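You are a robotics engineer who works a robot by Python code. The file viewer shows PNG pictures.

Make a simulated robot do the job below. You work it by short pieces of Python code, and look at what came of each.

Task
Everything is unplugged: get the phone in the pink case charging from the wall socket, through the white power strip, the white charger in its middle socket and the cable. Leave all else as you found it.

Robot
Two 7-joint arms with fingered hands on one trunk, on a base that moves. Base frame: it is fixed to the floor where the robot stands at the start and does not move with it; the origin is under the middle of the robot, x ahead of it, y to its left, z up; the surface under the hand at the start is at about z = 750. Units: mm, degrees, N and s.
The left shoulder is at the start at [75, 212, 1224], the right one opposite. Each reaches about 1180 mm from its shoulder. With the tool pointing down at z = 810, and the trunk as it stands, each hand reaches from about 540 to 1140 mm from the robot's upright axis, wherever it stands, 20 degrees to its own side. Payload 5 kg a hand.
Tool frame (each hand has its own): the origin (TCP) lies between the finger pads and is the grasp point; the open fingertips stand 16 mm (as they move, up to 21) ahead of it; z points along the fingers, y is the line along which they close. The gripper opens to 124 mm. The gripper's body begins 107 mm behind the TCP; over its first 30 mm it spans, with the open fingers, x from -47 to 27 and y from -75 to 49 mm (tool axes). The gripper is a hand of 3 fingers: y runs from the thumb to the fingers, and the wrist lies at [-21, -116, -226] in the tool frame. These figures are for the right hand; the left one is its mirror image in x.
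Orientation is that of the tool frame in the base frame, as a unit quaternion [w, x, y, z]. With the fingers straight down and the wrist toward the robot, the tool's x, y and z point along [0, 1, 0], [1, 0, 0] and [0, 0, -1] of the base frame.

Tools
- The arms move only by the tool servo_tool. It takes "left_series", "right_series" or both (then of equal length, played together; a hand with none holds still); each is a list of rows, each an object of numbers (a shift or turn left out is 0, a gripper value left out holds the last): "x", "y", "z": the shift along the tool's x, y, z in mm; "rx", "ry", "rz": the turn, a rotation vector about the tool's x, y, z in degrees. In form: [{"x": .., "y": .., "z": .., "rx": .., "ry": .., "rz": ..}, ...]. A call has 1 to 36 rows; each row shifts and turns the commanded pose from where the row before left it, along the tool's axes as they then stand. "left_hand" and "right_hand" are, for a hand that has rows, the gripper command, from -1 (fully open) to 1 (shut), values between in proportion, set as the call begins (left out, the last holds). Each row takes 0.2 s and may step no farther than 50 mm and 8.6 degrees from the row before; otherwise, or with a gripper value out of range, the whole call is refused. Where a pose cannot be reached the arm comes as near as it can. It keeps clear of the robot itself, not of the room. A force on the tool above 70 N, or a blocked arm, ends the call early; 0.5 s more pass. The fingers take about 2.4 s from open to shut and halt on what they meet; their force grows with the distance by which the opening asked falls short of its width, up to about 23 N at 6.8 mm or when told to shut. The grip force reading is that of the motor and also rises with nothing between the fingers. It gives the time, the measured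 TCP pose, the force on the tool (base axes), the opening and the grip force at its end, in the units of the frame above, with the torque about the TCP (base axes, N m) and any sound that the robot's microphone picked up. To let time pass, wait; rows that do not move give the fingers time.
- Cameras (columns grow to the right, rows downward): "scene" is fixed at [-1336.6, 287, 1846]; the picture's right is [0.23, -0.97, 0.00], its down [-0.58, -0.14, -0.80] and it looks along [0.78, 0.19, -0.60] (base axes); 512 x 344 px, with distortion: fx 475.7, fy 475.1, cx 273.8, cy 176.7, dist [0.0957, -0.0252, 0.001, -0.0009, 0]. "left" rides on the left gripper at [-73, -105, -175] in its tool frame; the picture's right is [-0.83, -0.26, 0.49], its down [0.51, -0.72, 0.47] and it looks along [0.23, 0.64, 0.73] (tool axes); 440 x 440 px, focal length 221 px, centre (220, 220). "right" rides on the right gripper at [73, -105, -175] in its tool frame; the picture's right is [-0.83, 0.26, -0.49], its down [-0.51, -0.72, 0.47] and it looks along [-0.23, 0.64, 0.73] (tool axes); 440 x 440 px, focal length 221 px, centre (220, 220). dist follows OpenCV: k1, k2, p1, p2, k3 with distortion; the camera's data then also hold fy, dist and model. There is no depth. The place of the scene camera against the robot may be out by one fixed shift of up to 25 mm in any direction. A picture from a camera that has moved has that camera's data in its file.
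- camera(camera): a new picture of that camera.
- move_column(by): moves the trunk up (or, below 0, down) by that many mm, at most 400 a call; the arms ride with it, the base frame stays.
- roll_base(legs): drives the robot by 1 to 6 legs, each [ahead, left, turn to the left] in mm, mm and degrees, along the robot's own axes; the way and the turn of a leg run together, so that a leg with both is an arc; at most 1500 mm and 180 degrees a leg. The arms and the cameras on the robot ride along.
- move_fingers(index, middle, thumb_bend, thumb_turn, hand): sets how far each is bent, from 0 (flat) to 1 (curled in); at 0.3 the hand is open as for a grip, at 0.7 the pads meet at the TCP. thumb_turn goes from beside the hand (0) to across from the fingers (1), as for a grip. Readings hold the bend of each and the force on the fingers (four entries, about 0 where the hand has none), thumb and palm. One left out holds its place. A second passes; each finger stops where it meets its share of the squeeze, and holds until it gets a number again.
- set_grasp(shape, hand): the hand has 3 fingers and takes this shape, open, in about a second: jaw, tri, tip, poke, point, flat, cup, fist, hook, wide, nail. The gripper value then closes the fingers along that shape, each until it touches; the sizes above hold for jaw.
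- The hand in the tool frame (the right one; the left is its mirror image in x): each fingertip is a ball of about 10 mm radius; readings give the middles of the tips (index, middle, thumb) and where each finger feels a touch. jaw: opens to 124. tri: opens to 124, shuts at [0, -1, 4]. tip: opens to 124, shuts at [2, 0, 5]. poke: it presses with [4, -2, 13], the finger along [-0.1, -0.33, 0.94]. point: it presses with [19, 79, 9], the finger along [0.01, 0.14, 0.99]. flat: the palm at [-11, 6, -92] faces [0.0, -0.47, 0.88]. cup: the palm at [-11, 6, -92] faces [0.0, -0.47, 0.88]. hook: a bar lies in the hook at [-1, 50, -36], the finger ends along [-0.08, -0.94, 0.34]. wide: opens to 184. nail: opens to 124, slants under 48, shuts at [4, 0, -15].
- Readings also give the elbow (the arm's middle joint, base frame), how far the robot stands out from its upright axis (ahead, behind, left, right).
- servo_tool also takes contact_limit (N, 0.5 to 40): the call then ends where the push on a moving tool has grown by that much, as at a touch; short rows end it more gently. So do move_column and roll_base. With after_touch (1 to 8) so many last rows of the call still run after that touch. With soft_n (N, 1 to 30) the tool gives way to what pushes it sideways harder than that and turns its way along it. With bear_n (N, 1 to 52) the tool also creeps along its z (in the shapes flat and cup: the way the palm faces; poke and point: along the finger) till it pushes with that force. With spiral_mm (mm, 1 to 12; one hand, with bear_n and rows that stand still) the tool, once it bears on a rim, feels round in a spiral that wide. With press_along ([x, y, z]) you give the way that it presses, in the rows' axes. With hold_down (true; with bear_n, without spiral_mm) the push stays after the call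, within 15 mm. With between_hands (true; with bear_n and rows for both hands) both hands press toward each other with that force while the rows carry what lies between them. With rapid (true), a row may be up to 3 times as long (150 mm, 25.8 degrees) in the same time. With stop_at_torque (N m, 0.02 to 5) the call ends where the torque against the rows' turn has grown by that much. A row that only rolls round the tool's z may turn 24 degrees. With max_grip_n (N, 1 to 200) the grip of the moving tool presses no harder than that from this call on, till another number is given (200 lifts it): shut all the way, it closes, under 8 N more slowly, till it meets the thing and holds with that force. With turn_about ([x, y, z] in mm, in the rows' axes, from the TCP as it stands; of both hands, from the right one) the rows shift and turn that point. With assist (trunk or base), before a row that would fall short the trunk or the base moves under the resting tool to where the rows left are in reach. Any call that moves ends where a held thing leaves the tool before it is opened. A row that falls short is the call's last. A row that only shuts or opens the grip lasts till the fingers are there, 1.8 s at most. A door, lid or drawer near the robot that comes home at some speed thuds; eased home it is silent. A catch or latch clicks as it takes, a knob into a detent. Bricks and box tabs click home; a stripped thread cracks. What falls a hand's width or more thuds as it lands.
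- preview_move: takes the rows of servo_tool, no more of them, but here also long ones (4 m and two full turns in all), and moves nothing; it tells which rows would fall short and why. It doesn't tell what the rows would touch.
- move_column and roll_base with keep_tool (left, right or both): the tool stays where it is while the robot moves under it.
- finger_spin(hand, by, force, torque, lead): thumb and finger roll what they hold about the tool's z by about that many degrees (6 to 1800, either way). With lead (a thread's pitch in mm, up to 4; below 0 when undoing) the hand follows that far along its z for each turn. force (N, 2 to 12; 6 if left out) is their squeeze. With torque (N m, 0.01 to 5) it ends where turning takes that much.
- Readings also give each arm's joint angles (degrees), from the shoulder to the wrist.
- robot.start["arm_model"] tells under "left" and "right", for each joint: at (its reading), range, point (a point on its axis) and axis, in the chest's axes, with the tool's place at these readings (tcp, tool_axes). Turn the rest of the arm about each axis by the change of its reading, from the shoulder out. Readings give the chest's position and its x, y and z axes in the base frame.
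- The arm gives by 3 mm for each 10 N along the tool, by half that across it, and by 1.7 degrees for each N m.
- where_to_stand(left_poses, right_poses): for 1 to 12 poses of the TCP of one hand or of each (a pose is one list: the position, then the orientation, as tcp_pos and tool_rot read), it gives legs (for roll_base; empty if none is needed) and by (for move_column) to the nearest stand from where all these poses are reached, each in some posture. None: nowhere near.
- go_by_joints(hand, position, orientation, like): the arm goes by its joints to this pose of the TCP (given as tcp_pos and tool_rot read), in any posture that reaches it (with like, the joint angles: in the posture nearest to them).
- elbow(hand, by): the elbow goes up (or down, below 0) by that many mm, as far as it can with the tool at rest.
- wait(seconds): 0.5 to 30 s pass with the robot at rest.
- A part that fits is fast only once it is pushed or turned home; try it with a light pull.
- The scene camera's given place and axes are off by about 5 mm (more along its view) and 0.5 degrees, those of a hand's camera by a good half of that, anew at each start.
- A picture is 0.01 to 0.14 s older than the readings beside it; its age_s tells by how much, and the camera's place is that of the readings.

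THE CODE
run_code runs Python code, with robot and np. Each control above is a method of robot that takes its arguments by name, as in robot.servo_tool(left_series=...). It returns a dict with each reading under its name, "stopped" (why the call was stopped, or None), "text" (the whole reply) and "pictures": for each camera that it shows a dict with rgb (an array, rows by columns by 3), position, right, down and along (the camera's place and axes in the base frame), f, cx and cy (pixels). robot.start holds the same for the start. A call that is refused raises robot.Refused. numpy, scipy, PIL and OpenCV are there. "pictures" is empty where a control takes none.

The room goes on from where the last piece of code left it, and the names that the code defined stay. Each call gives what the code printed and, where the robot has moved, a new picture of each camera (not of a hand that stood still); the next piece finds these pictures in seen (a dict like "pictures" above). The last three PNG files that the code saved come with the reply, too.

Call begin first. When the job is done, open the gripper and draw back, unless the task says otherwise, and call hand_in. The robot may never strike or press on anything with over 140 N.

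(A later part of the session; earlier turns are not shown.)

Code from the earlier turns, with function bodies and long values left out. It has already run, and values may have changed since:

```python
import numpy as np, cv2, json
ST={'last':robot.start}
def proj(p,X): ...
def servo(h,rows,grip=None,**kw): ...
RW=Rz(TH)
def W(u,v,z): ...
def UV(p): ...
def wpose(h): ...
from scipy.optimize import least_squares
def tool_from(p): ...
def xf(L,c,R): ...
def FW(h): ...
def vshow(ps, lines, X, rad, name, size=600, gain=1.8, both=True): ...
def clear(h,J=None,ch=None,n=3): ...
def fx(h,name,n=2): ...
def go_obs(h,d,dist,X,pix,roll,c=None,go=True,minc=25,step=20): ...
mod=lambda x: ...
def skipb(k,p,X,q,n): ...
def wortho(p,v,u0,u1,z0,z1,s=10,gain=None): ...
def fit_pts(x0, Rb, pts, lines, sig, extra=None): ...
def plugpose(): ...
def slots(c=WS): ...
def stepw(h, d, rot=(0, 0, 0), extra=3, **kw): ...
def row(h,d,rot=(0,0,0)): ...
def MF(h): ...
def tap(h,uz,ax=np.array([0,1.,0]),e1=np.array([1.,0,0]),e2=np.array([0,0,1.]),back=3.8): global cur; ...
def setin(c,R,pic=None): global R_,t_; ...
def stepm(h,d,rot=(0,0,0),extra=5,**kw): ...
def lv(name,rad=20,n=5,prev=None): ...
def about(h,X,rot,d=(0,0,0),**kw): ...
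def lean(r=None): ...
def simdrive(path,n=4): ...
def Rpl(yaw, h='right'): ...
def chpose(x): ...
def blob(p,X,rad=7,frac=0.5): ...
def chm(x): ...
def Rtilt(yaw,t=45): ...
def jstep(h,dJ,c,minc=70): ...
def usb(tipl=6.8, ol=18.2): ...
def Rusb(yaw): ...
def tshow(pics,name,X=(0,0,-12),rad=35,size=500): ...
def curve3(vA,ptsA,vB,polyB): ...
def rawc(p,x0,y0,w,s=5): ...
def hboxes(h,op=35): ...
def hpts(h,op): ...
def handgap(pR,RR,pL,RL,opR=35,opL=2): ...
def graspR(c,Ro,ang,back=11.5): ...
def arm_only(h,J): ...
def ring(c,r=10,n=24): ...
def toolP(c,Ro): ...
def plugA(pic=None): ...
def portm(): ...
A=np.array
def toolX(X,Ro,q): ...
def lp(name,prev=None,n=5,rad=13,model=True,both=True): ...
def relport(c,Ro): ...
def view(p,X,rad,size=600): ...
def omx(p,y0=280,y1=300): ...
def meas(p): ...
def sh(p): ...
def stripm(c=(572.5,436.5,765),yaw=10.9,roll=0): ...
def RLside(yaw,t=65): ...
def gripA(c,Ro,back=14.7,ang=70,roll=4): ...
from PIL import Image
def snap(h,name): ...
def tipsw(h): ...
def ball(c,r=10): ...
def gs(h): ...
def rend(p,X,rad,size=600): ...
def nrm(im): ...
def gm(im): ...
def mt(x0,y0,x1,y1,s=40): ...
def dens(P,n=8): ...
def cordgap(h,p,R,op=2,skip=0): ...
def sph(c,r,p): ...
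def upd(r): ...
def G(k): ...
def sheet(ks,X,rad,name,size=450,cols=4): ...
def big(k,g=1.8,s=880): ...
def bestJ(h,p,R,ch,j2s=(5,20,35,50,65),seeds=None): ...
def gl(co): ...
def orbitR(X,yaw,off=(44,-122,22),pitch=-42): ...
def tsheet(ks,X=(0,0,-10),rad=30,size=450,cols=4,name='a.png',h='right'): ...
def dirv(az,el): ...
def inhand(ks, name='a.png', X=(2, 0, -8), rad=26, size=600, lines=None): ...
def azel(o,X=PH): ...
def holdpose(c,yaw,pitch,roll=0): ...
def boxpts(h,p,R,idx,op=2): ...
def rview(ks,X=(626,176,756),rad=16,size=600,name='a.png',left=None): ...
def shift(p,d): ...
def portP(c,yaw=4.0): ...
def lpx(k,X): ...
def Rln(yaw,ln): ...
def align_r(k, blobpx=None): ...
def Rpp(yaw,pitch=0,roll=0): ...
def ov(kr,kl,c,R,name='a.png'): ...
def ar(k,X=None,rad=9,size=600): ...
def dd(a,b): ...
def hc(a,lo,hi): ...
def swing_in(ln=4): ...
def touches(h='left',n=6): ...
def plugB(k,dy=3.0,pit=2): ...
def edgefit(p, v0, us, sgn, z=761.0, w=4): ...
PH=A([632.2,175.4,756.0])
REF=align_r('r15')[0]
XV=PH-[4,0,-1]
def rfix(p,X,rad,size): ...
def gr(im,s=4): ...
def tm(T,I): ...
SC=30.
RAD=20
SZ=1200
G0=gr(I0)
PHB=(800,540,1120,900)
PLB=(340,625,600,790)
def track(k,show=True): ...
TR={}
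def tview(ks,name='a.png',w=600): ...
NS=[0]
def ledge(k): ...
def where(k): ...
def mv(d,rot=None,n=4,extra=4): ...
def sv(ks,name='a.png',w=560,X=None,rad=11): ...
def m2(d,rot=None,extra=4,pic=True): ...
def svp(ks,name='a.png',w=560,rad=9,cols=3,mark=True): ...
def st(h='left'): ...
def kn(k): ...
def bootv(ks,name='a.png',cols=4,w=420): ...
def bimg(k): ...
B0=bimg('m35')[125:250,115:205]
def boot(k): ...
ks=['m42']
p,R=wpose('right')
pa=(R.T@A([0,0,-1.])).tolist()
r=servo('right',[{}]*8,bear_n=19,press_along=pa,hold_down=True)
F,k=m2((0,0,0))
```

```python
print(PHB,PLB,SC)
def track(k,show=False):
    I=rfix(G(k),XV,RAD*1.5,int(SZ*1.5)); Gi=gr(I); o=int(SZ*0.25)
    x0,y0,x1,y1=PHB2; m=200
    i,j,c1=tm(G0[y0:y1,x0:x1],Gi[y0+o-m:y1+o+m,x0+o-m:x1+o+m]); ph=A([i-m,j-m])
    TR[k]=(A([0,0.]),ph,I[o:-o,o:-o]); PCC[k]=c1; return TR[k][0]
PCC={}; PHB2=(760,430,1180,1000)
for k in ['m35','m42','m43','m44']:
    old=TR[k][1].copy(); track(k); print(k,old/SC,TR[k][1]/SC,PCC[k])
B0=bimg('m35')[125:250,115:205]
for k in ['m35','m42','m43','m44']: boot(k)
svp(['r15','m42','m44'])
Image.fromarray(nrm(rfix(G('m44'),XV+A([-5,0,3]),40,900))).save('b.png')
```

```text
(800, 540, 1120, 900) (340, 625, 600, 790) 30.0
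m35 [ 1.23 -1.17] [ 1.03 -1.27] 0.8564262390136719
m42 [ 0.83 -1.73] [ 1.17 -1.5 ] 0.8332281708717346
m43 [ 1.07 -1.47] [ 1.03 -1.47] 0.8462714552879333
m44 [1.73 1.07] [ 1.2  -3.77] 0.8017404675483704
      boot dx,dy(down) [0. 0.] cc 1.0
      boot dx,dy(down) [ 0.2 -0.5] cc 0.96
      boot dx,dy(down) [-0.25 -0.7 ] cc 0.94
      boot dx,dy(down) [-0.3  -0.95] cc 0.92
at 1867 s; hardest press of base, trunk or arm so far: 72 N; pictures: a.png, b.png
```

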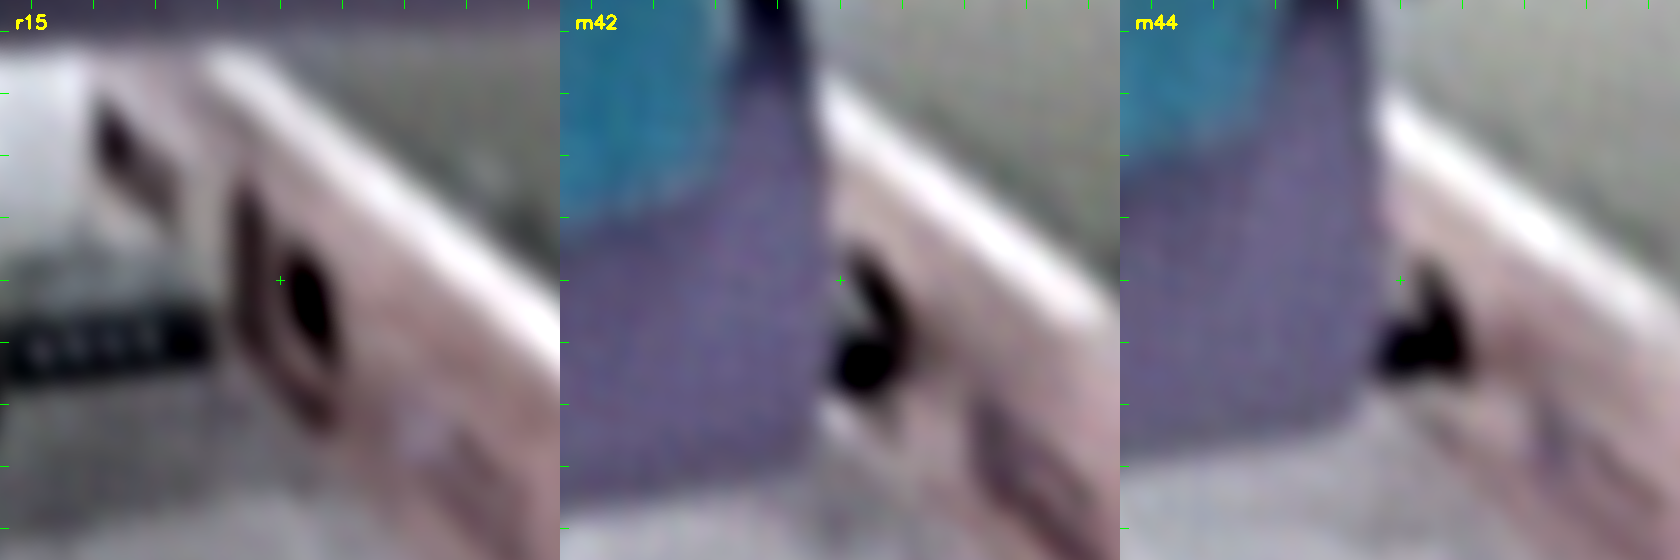

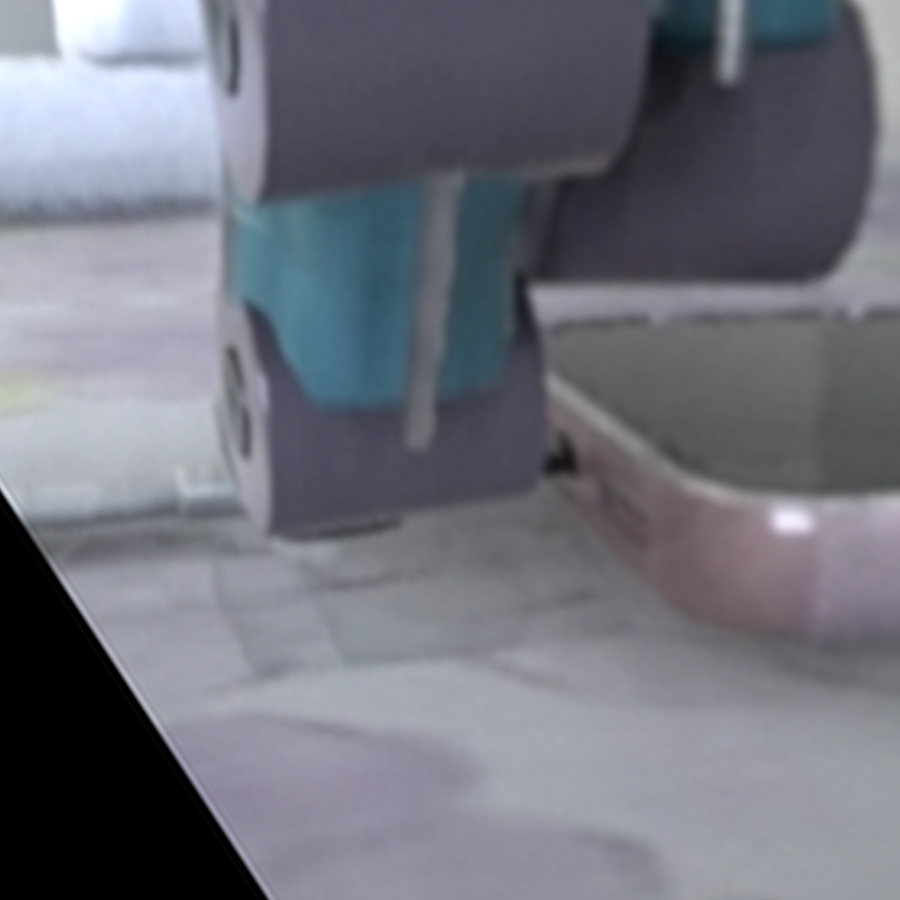

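```python
def m2(d,rot=None,extra=4,pic=True):
    F=stepm('left',d,extra=extra) if rot is None else about('left',PH,rot,d,extra=extra)
    if not pic: return F,None
    NS[0]+=1; k='m%d'%NS[0]; fx('right',k,4); fx('left',k+'l',2)
    try:
        track(k,False); print('     ',k,'phone px',(TR[k][1]/SC).round(2),'FR',MF('right') if 'right_mean force' in ST['last'] else '',end=''); boot(k)
    except Exception as e: print(e)
    return F,k
r=servo('left',[{}]*5,grip=1,max_grip_n=18); print(MF('left')); st()
ks=['m44']
F,k=m2((0,0,0)); ks.append(k)
for i in range(4):
    F,k=m2((0.5,0.03,0)); ks.append(k)
    if F[0]<-2.5: break
svp(ks); bootv(ks[-4:],'b.png')
```

```text
[-0.82 -0.08 -0.62]
  w 0.0 grip None {'gripper_force': 18.4, 'bend': [0.75, 1.0, 0.52, 1.0], 'finger forces': [16.8, 0.0, 0.0, 0.1, 16.1, 0.0], 'fingertips': [[-8.8, 9.7, -13.8], [12.2, -2.3, -71.4], [-3.1, -12.7, -15.7]], 'touch': [[-5.7, 4.4, -5.0], None, [-4.9, -6.2, -7.0]]}
[614.83 175.49 748.7 ] F [-0.13  0.   -0.12] M [0.0, 0.0, 0.01] 0.0  
      m45 phone px [ 1.23 -4.43] FR [ 0.04 -1.41 19.05]      boot dx,dy(down) [-5.75 -1.1 ] cc 0.71
[616.57 174.42 748.2 ] F [ 0.17 -0.12 -0.08] M [0.02, -0.02, 0.05] 0.0  
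      m46 phone px [ 1.33 -4.43] FR [ 0.23 -1.24 19.22]      boot dx,dy(down) [-5.55 -0.55] cc 0.78
[616.7  174.48 748.3 ] F [ 0.02  0.14 -0.15] M [0.01, 0.02, -0.02] 0.0  
      m47 phone px [ 1.1  -4.17] FR [ 0.32 -1.41 18.95]      boot dx,dy(down) [-5.3 -0.9] cc 0.75
[616.63 174.29 748.4 ] F [-0.04 -0.09 -0.16] M [-0.01, 0.06, -0.01] 0.0  
      m48 phone px [ 1.33 -4.13] FR [ 0.2  -1.31 18.89]      boot dx,dy(down) [-5.7  -1.05] cc 0.75
[616.99 175.55 747.6 ] F [-0.55 -0.15 -0.12] M [0.0, 0.01, 0.04] 0.0  
      m49 phone px [ 1.  -4.1] FR [-0.22 -2.04 19.3 ]      boot dx,dy(down) [-5.75 -0.65] cc 0.74
at 1878 s; hardest press of base, trunk or arm so far: 72 N; pictures: scene, a.png, b.png
```

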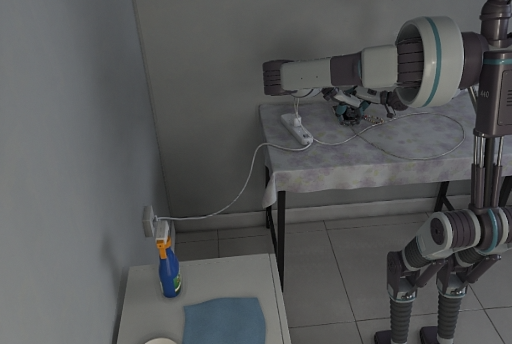

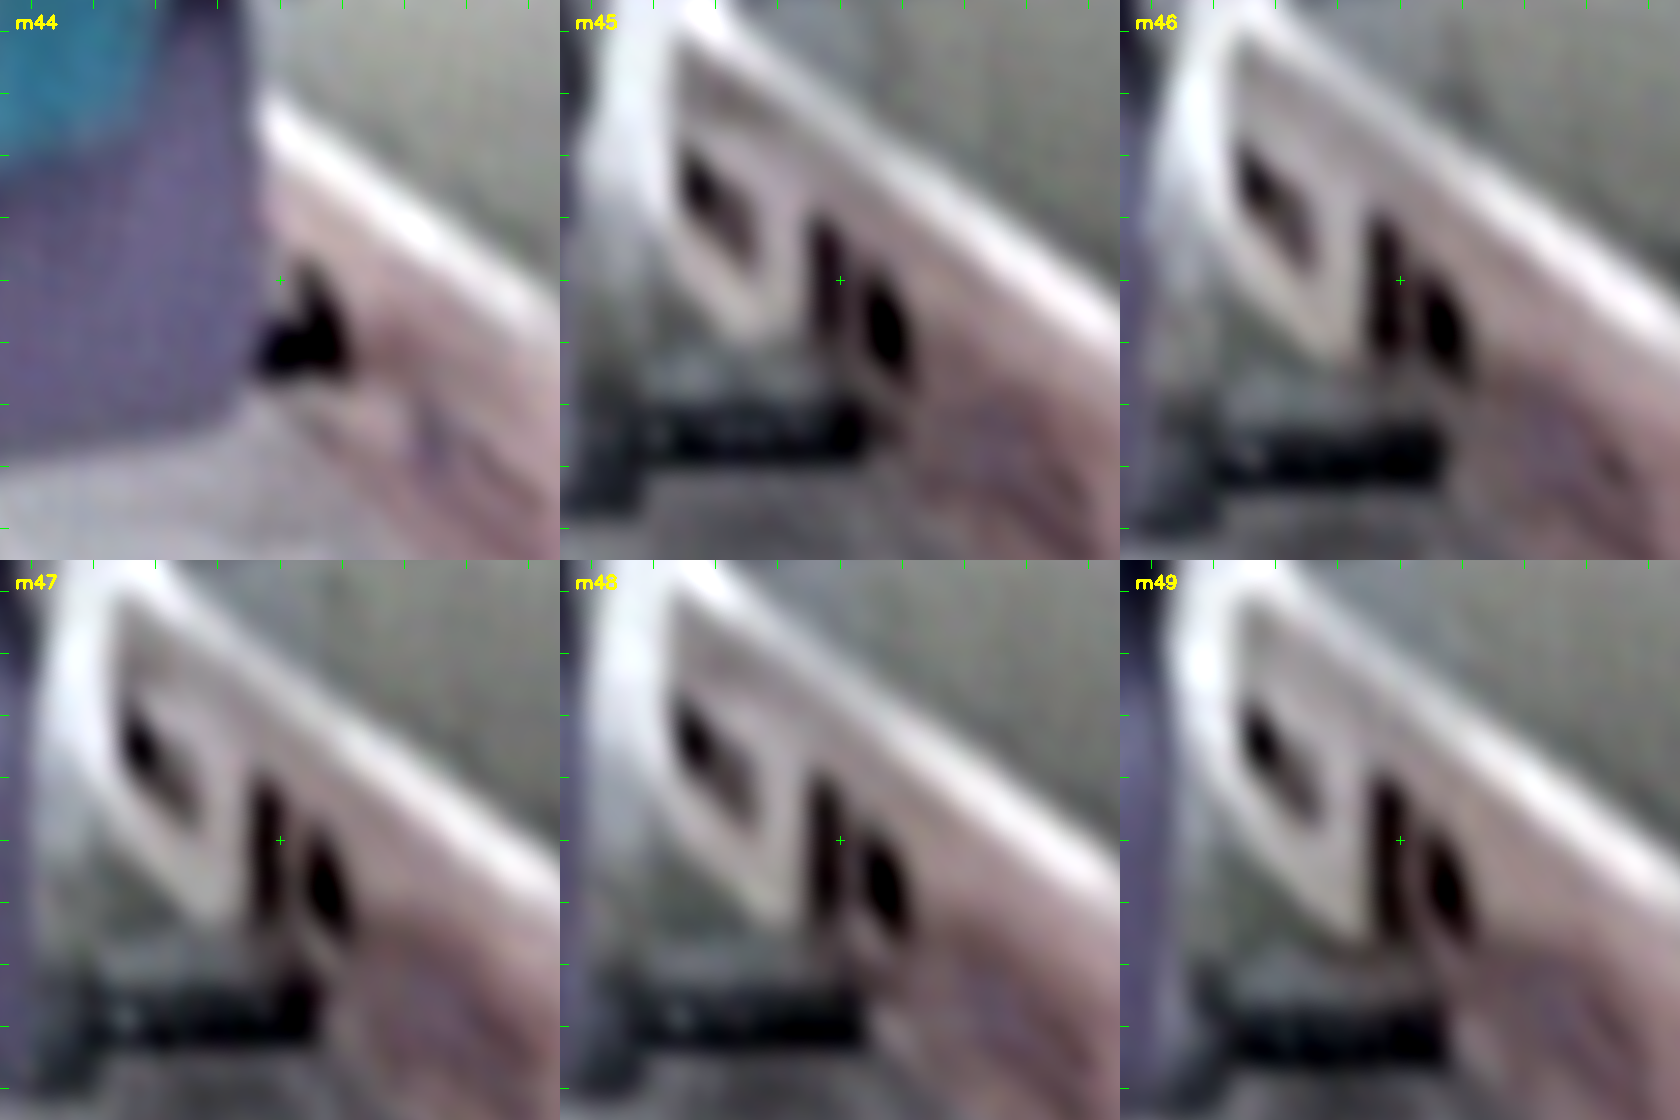

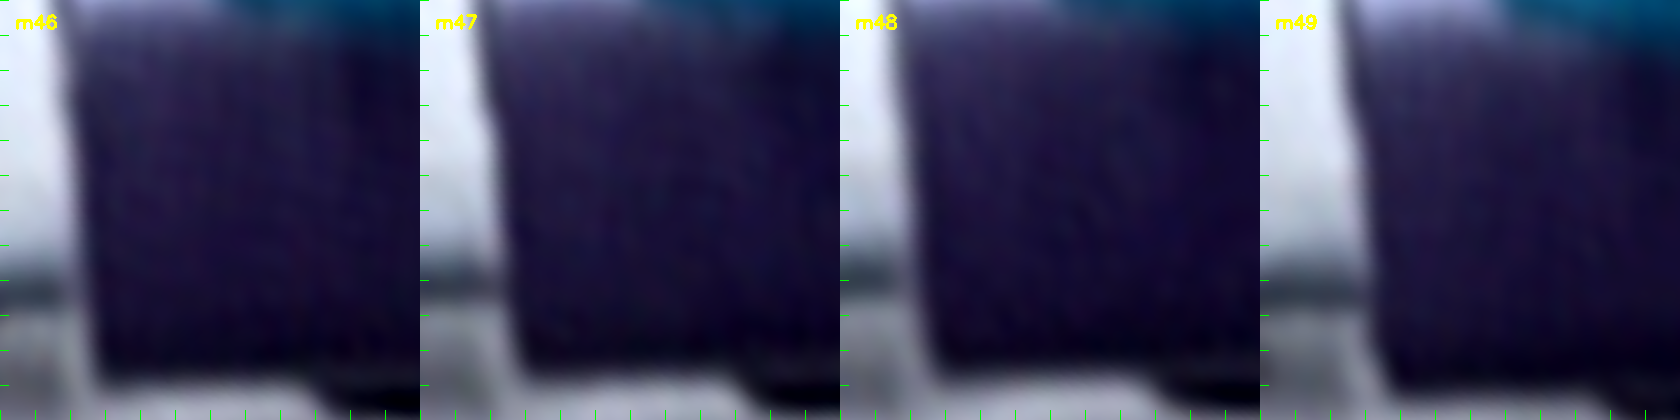

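```python
F,k=m2((-2.5,0,0.5)); st(); touches()
inhand(['m44l',k+'l'],'b.png',X=(-8,0,-8),rad=30,size=700)
Image.fromarray(nrm(rfix(G(k),XV+A([-10,0,3]),40,1000))).save('a.png')
print(wpose('left'))
```

```text
[614.8  174.54 749.  ] F [-0.06 -0.11 -0.14] M [0.01, 0.01, 0.03] 0.0  
      m50 phone px [ 1.23 -3.83] FR [-0.3  -2.36 19.25]      boot dx,dy(down) [-5.75 -2.2 ] cc 0.61
  w 0.0 grip None {'gripper_force': 18.1, 'bend': [0.75, 1.0, 0.52, 1.0], 'finger forces': [18.5, 0.1, 0.0, 0.1, 21.3, 0.0], 'fingertips': [[-8.8, 9.7, -13.8], [12.2, -2.3, -71.4], [-4.4, -13.1, -16.1]], 'touch': [[-9.8, 3.3, -6.0], None, [-5.4, -5.4, -6.7]]}
touch [[-8.8, 2.7, -6.1], [-4.6, -6.2, -6.9]] roll 5.0 w 0.0
(array([614.86, 174.42, 748.9 ]), array([[ 1.  , -0.  , -0.05],
       [-0.01, -0.99, -0.1 ],
       [-0.05,  0.1 , -0.99]]))
at 1884 s; hardest press of base, trunk or arm so far: 72 N; pictures: scene, b.png, a.png
```

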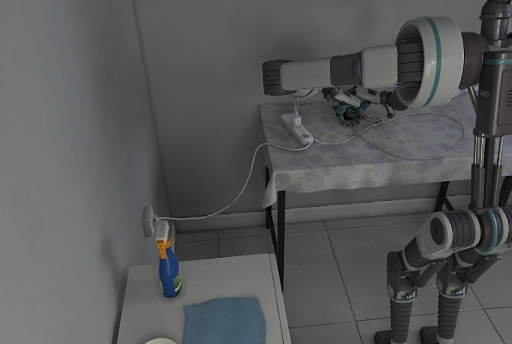

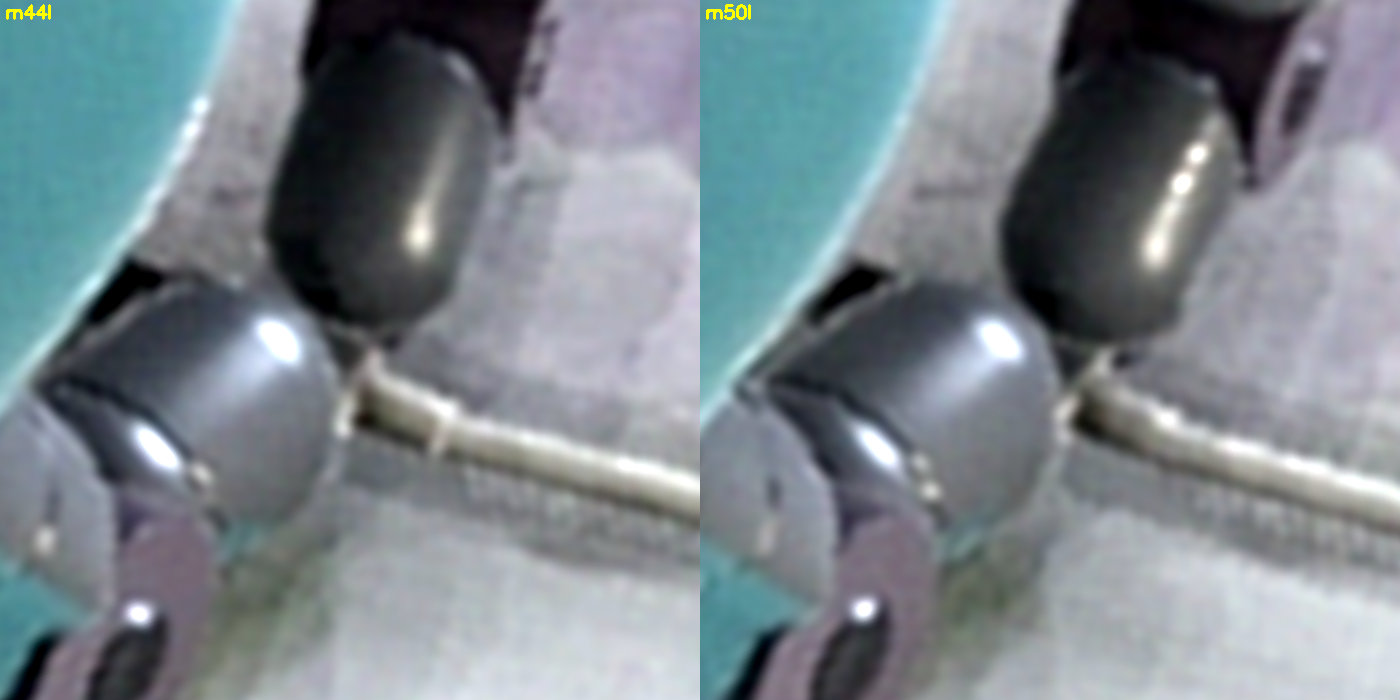

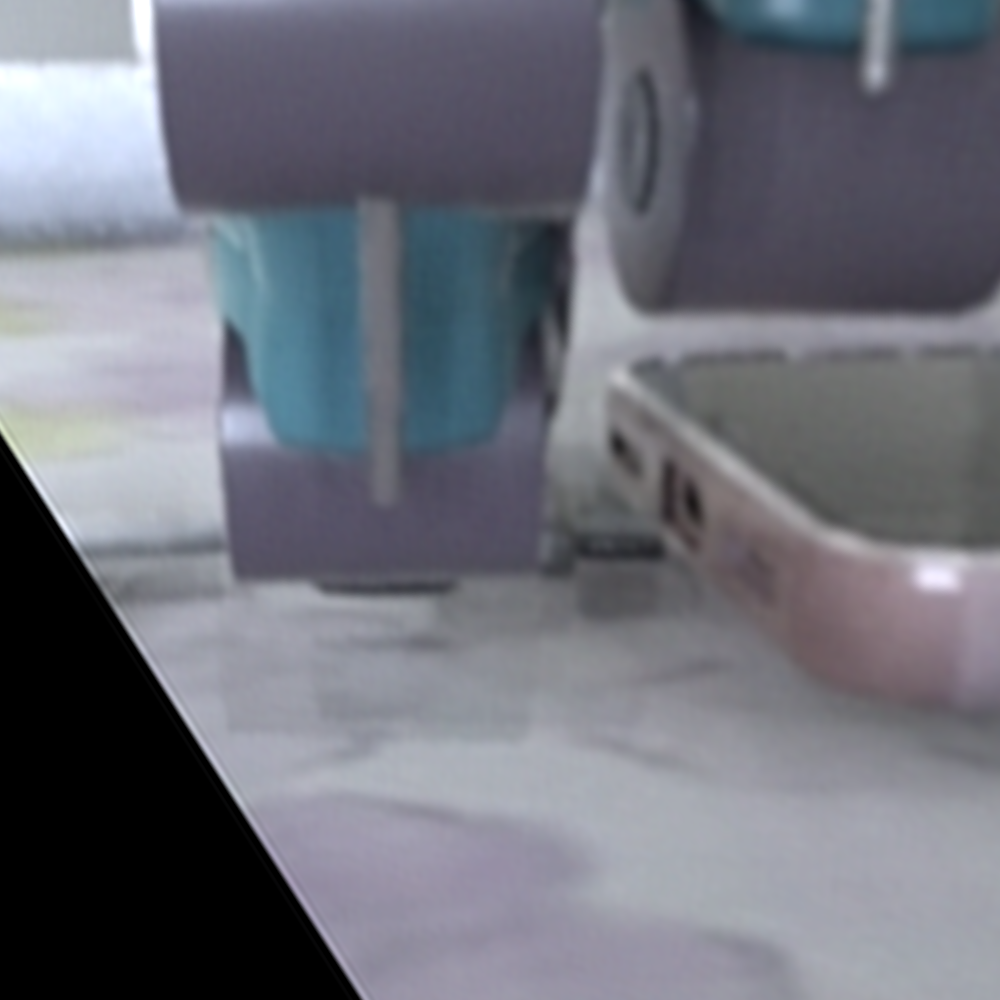

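```python
fx('left','q1l',10); fx('right','q1',10); track('q1')
def ralign(k):
    if k not in TR: track(k)
    q=dict(REF); q['rgb']=G(k)['rgb']; ph=TR[k][1]/SC
    o=UV(REF['position']); a=XV-o; a/=np.linalg.norm(a); rt=np.cross(a,[0,0,1.]); rt/=np.linalg.norm(rt); dn_=np.cross(a,rt)
    return shift(q,-(rt*ph[0]+dn_*ph[1]))
t,Q=tool_from(G('q1l')); print(t,Q.round(3))
def ov2(kr,kl,c,R,name='a.png',radr=16,radl=14,dl=(0,0,0)):
    M=xf(usb(7.0),c,R)
    vshow([ralign(kr)],M+portP(PH),PH-[11,0,0],radr,'t1.png',size=800,gain=None,both=True)
    M2=xf(usb(7.0),A(c)+A(dl),R); t,Q=tool_from(G(kl))
    vshow([G(kl)],M2,t+Q@A([-12,0,-7.]),radl,'t2.png',size=800,gain=None,both=True)
    Image.fromarray(np.hstack([A(Image.open('t1.png')),A(Image.open('t2.png'))])).save(name)
    import os; os.remove('t1.png'); os.remove('t2.png')
c=t+Q@A([6.5,-0.5,-6.5]); print(c)
ov2('q1','q1l',c,Rpp(-5,-3,0))
```

```text
[614.22 174.91 748.9 ] [[ 1.   -0.   -0.05]
 [-0.01 -0.99 -0.1 ]
 [-0.05  0.1  -0.99]]
[621.04 176.02 754.98]
at 1884 s; hardest press of base, trunk or arm so far: 72 N; pictures: a.png
```

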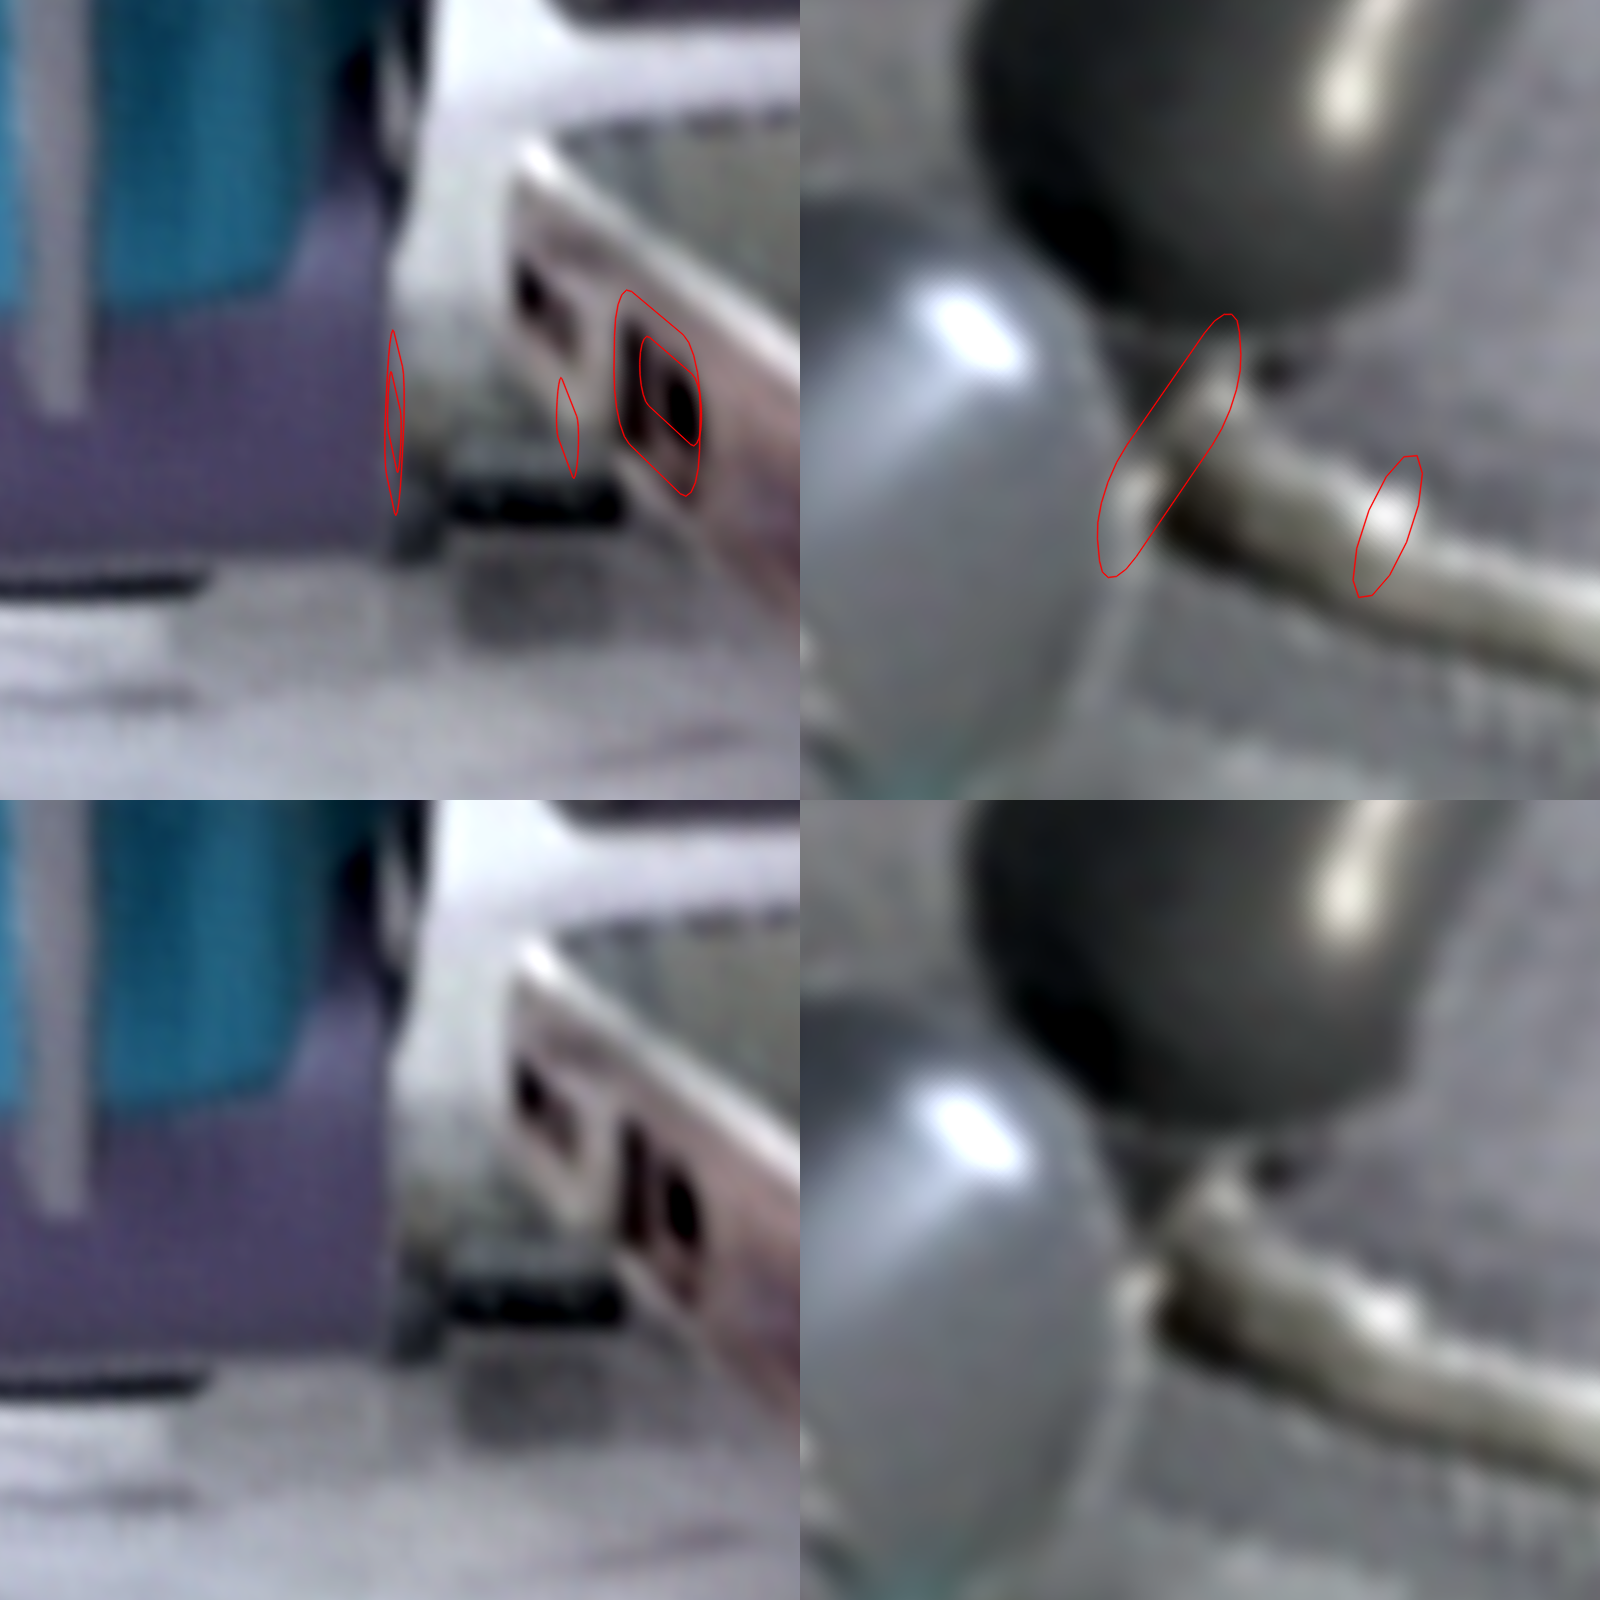

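```python
def vcam(p,X,rad,size):
    o=p['position']; a=W(*X)-o; d=np.linalg.norm(a); a=a/d; rt=np.cross(a,[0,0,1.]); rt/=np.linalg.norm(rt); dn=np.cross(a,rt)
    return dict(position=o,right=rt,down=dn,along=a,f=size/2/rad*d,cx=size/2,cy=size/2)
def fitplug(kr,kl,obsR,obsL,x0):
    vr=vcam(ralign(kr),PH-[11,0,0],16,800); t,Q=tool_from(G(kl)); vl=vcam(G(kl),t+Q@A([-12,0,-7.]),14,800)
    def res(x):
        c=x[:3]; d=Rpp(x[3],x[4],0)[:,2]; r=[]
        for s,px,sg in obsR: r+=list((proj(vr,(c+d*s)[None]@RW.T)[0]-px)/sg)
        for s,px,sg in obsL: r+=list((proj(vl,(c+x[5:8]+d*s)[None]@RW.T)[0]-px)/sg)
        r+=list(x[5:8]/1.0); return A(r)
    s=least_squares(res,x0); cov=np.linalg.inv(s.jac.T@s.jac); print(s.x.round(1),'+-',np.sqrt(np.diag(cov)).round(1),'res',s.fun.round(1)); return s.x
x=fitplug('q1','q1l',[(7.0,(618,483),5),(0,(443,482),5)],[(-18.2,(385,462),10),(-26.7,(585,560),8)],[621,174,755,-10,-3,0,0,0])
ov2('q1','q1l',x[:3],Rpp(x[3],x[4],0),dl=x[5:8])
```

```text
[622.5 172.7 753.2  -9.    0.6  -1.1   0.   -0.4] +- [0.3 1.5 0.5 3.2 2.1 0.5 1.  0.9] res [ 0.1 -0.2 -0.3  0.3 -0.5 -0.3  0.1  0.  -1.1  0.  -0.4]
at 1884 s; hardest press of base, trunk or arm so far: 72 N; pictures: a.png
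```

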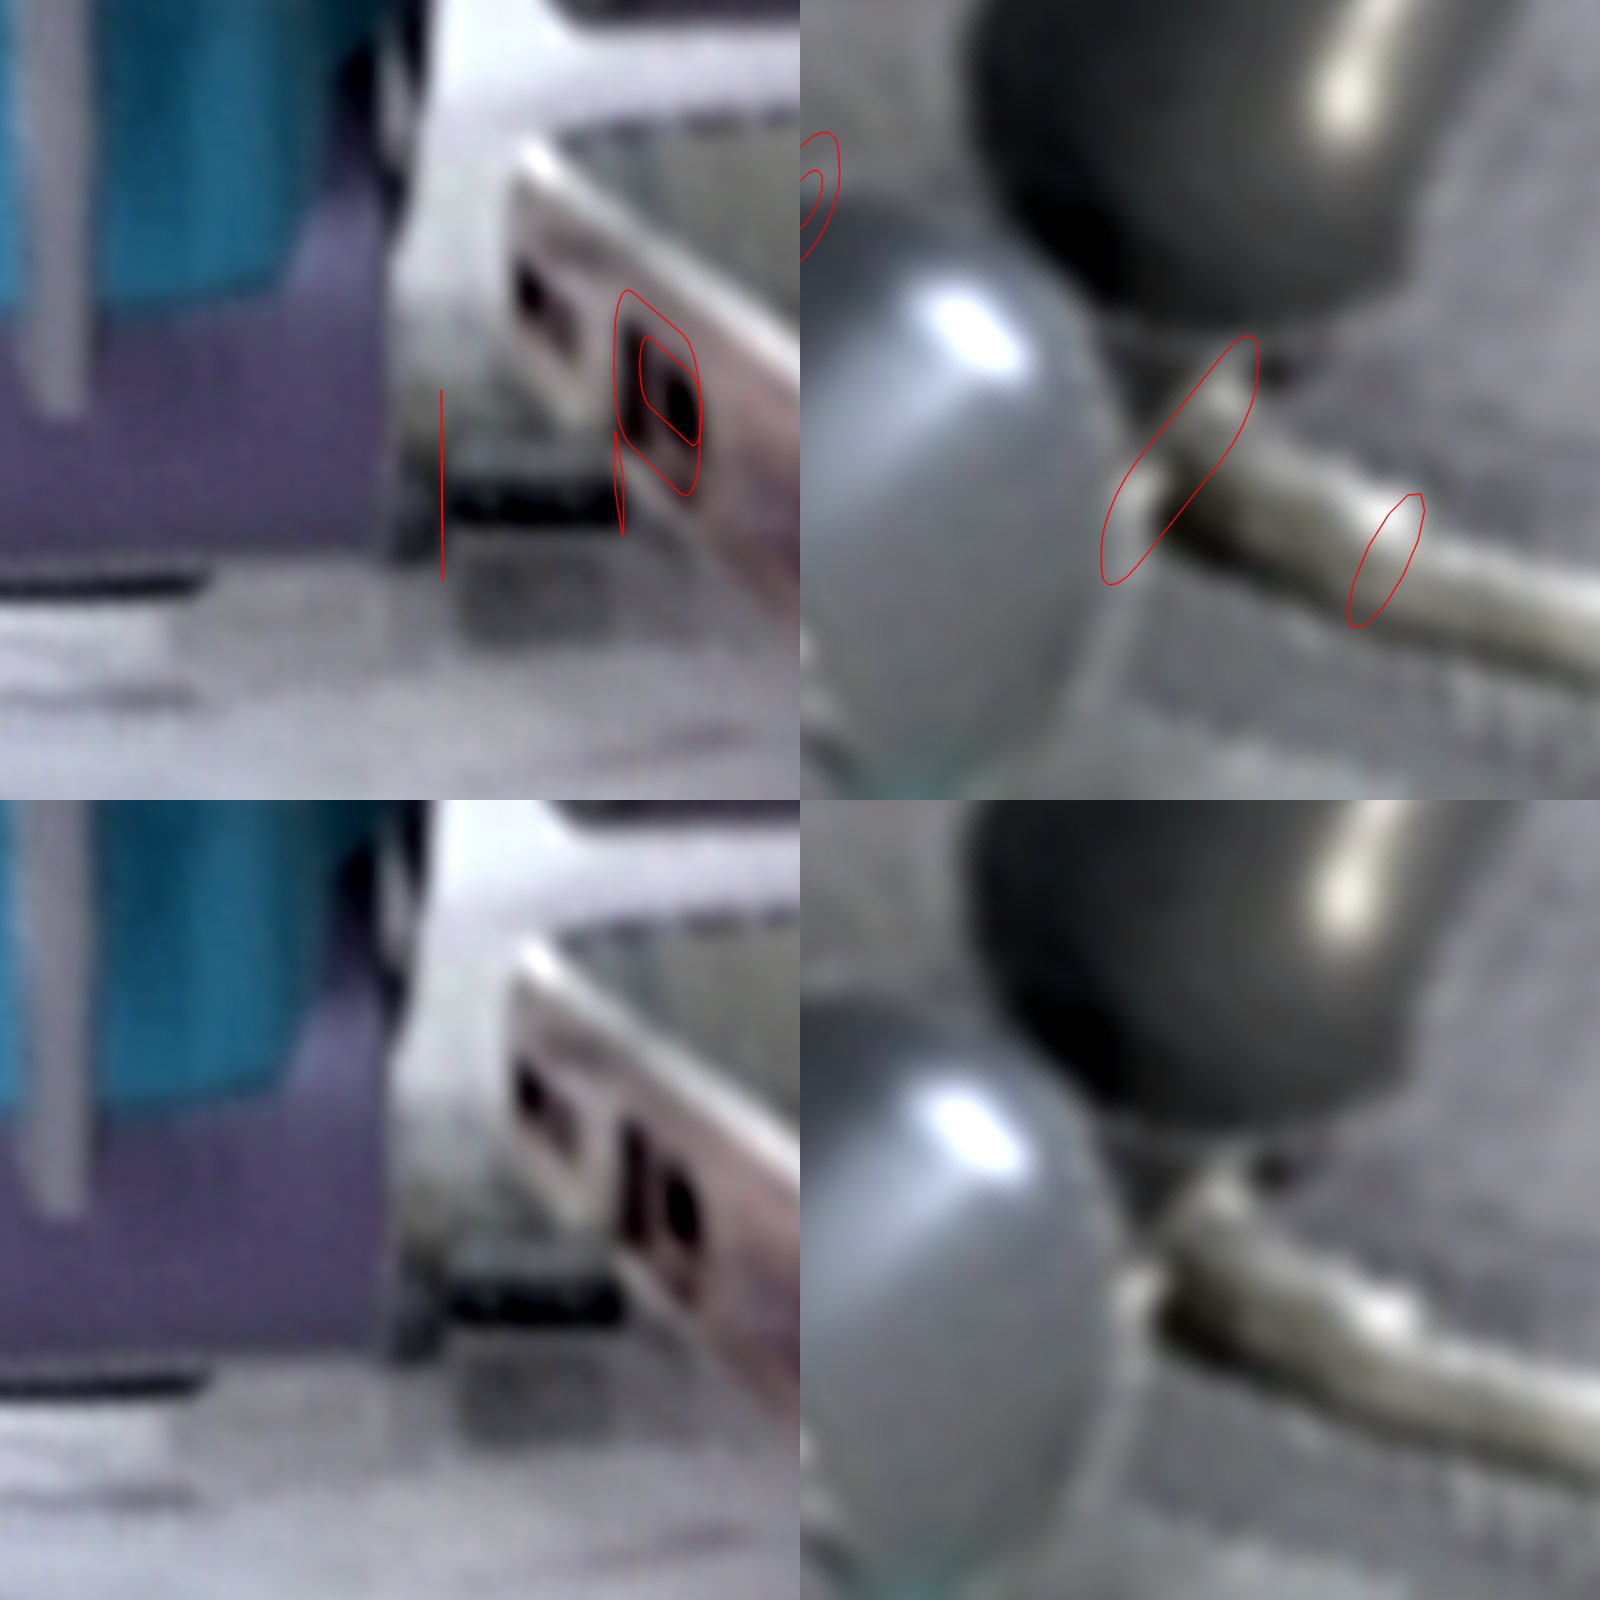

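```python
T=x[:3]+Rpp(x[3],x[4],0)[:,2]*7
F=stepm('left',(-1,1,2.8),extra=2)
T=T+A([-1,1,2.8])
F=about('left',T,(1.5,0,6.5),(0,1.2,0),extra=2); T=T+A([0,1.2,0])
F=about('left',T,(1.5,0,6.5),(0,1.2,0),extra=4); T=T+A([0,1.2,0])
fx('left','q2l',10); fx('right','q2',10); track('q2'); st(); print(T)
ov2('q2','q2l',T-Rpp(4)[:,2]*7,Rpp(4,0.6,0),dl=x[5:8]); print(clear('left'))
```

```text
[614.57 175.06 751.3 ] F [ 0.22 -0.53  0.11] M [0.03, 0.03, 0.0] 0.0  
[613.75 175.15 751.5 ] F [ 0.41 -0.04  0.  ] M [0.04, 0.02, -0.03] 0.0  
[615.41 174.75 752.5 ] F [ 0.08  0.08 -0.09] M [-0.0, -0.01, -0.04] 0.0  
  w 0.0 grip None {'gripper_force': 18.2, 'bend': [0.75, 1.0, 0.52, 1.0], 'finger forces': [18.5, 0.1, 0.0, 0.0, 21.5, 0.1], 'fingertips': [[-8.8, 9.7, -13.8], [12.2, -2.3, -71.4], [-4.4, -13.1, -16.1]], 'touch': [[-8.2, 3.7, -6.0], None, [-4.8, -5.5, -7.8]]}
[628.38 175.05 756.11]
[(1, 'arc', 'fore'), (58, 'phone', 'hand'), (67, 'table', 'hand')]
at 1888 s; hardest press of base, trunk or arm so far: 72 N; pictures: scene, left, a.png
```

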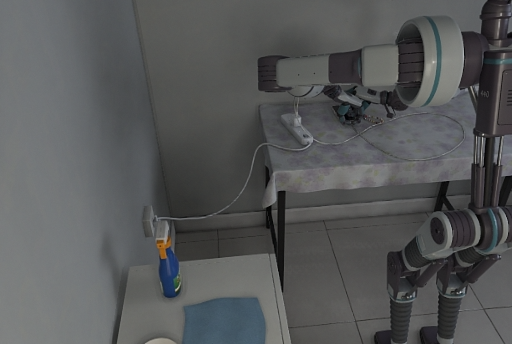

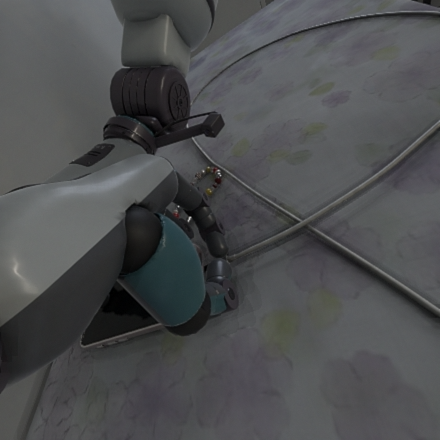

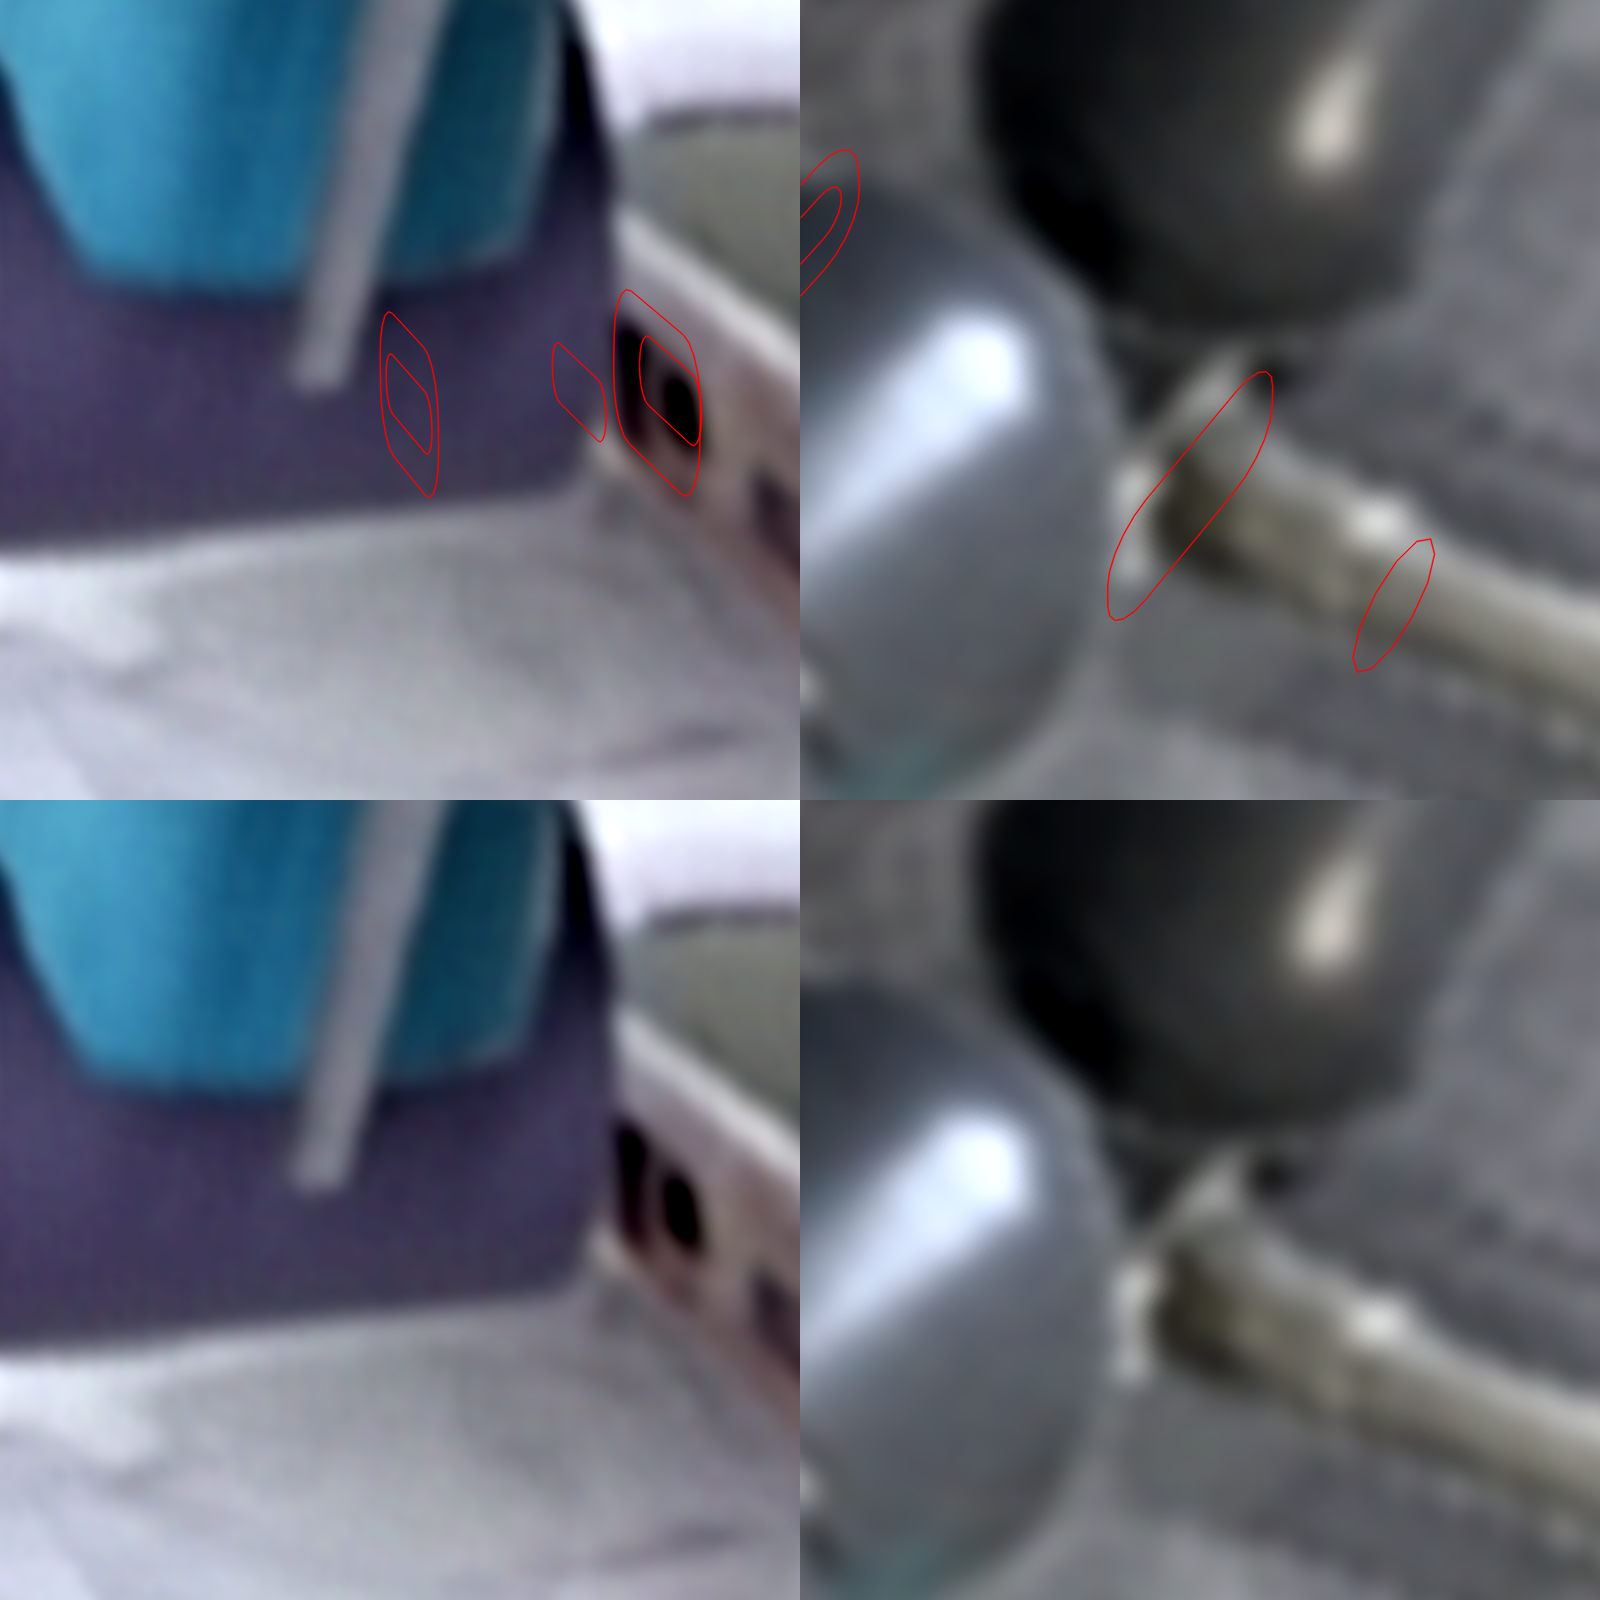

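```python
F=about('left',T,(0,0,-7),(0,0,0),extra=4)
fx('left','q3l',6); fx('right','q3',6); track('q3'); st()
ov2('q3','q3l',T-Rpp(-3)[:,2]*7,Rpp(-3,0.6,0),dl=x[5:8]); print(clear('left')); print(tool_from(G('q3l'))[0])
svp(['m21','q3','r15'],'b.png')
```

```text
[614.19 176.05 751.2 ] F [-0.42 -0.11  0.16] M [0.02, -0.01, -0.02] 0.0  
  w 0.0 grip None {'gripper_force': 18.6, 'bend': [0.75, 1.0, 0.52, 1.0], 'finger forces': [18.4, 0.0, 0.1, 0.0, 21.5, 0.0], 'fingertips': [[-8.8, 9.7, -13.8], [12.2, -2.3, -71.4], [-4.4, -13.1, -16.1]], 'touch': [[-9.3, 2.9, -6.1], None, [-4.7, -6.5, -7.5]]}
[(2, 'arc', 'fore'), (58, 'phone', 'hand'), (68, 'table', 'hand')]
[613.76 175.89 751.21]
at 1889 s; hardest press of base, trunk or arm so far: 72 N; pictures: scene, left, a.png, b.png
```

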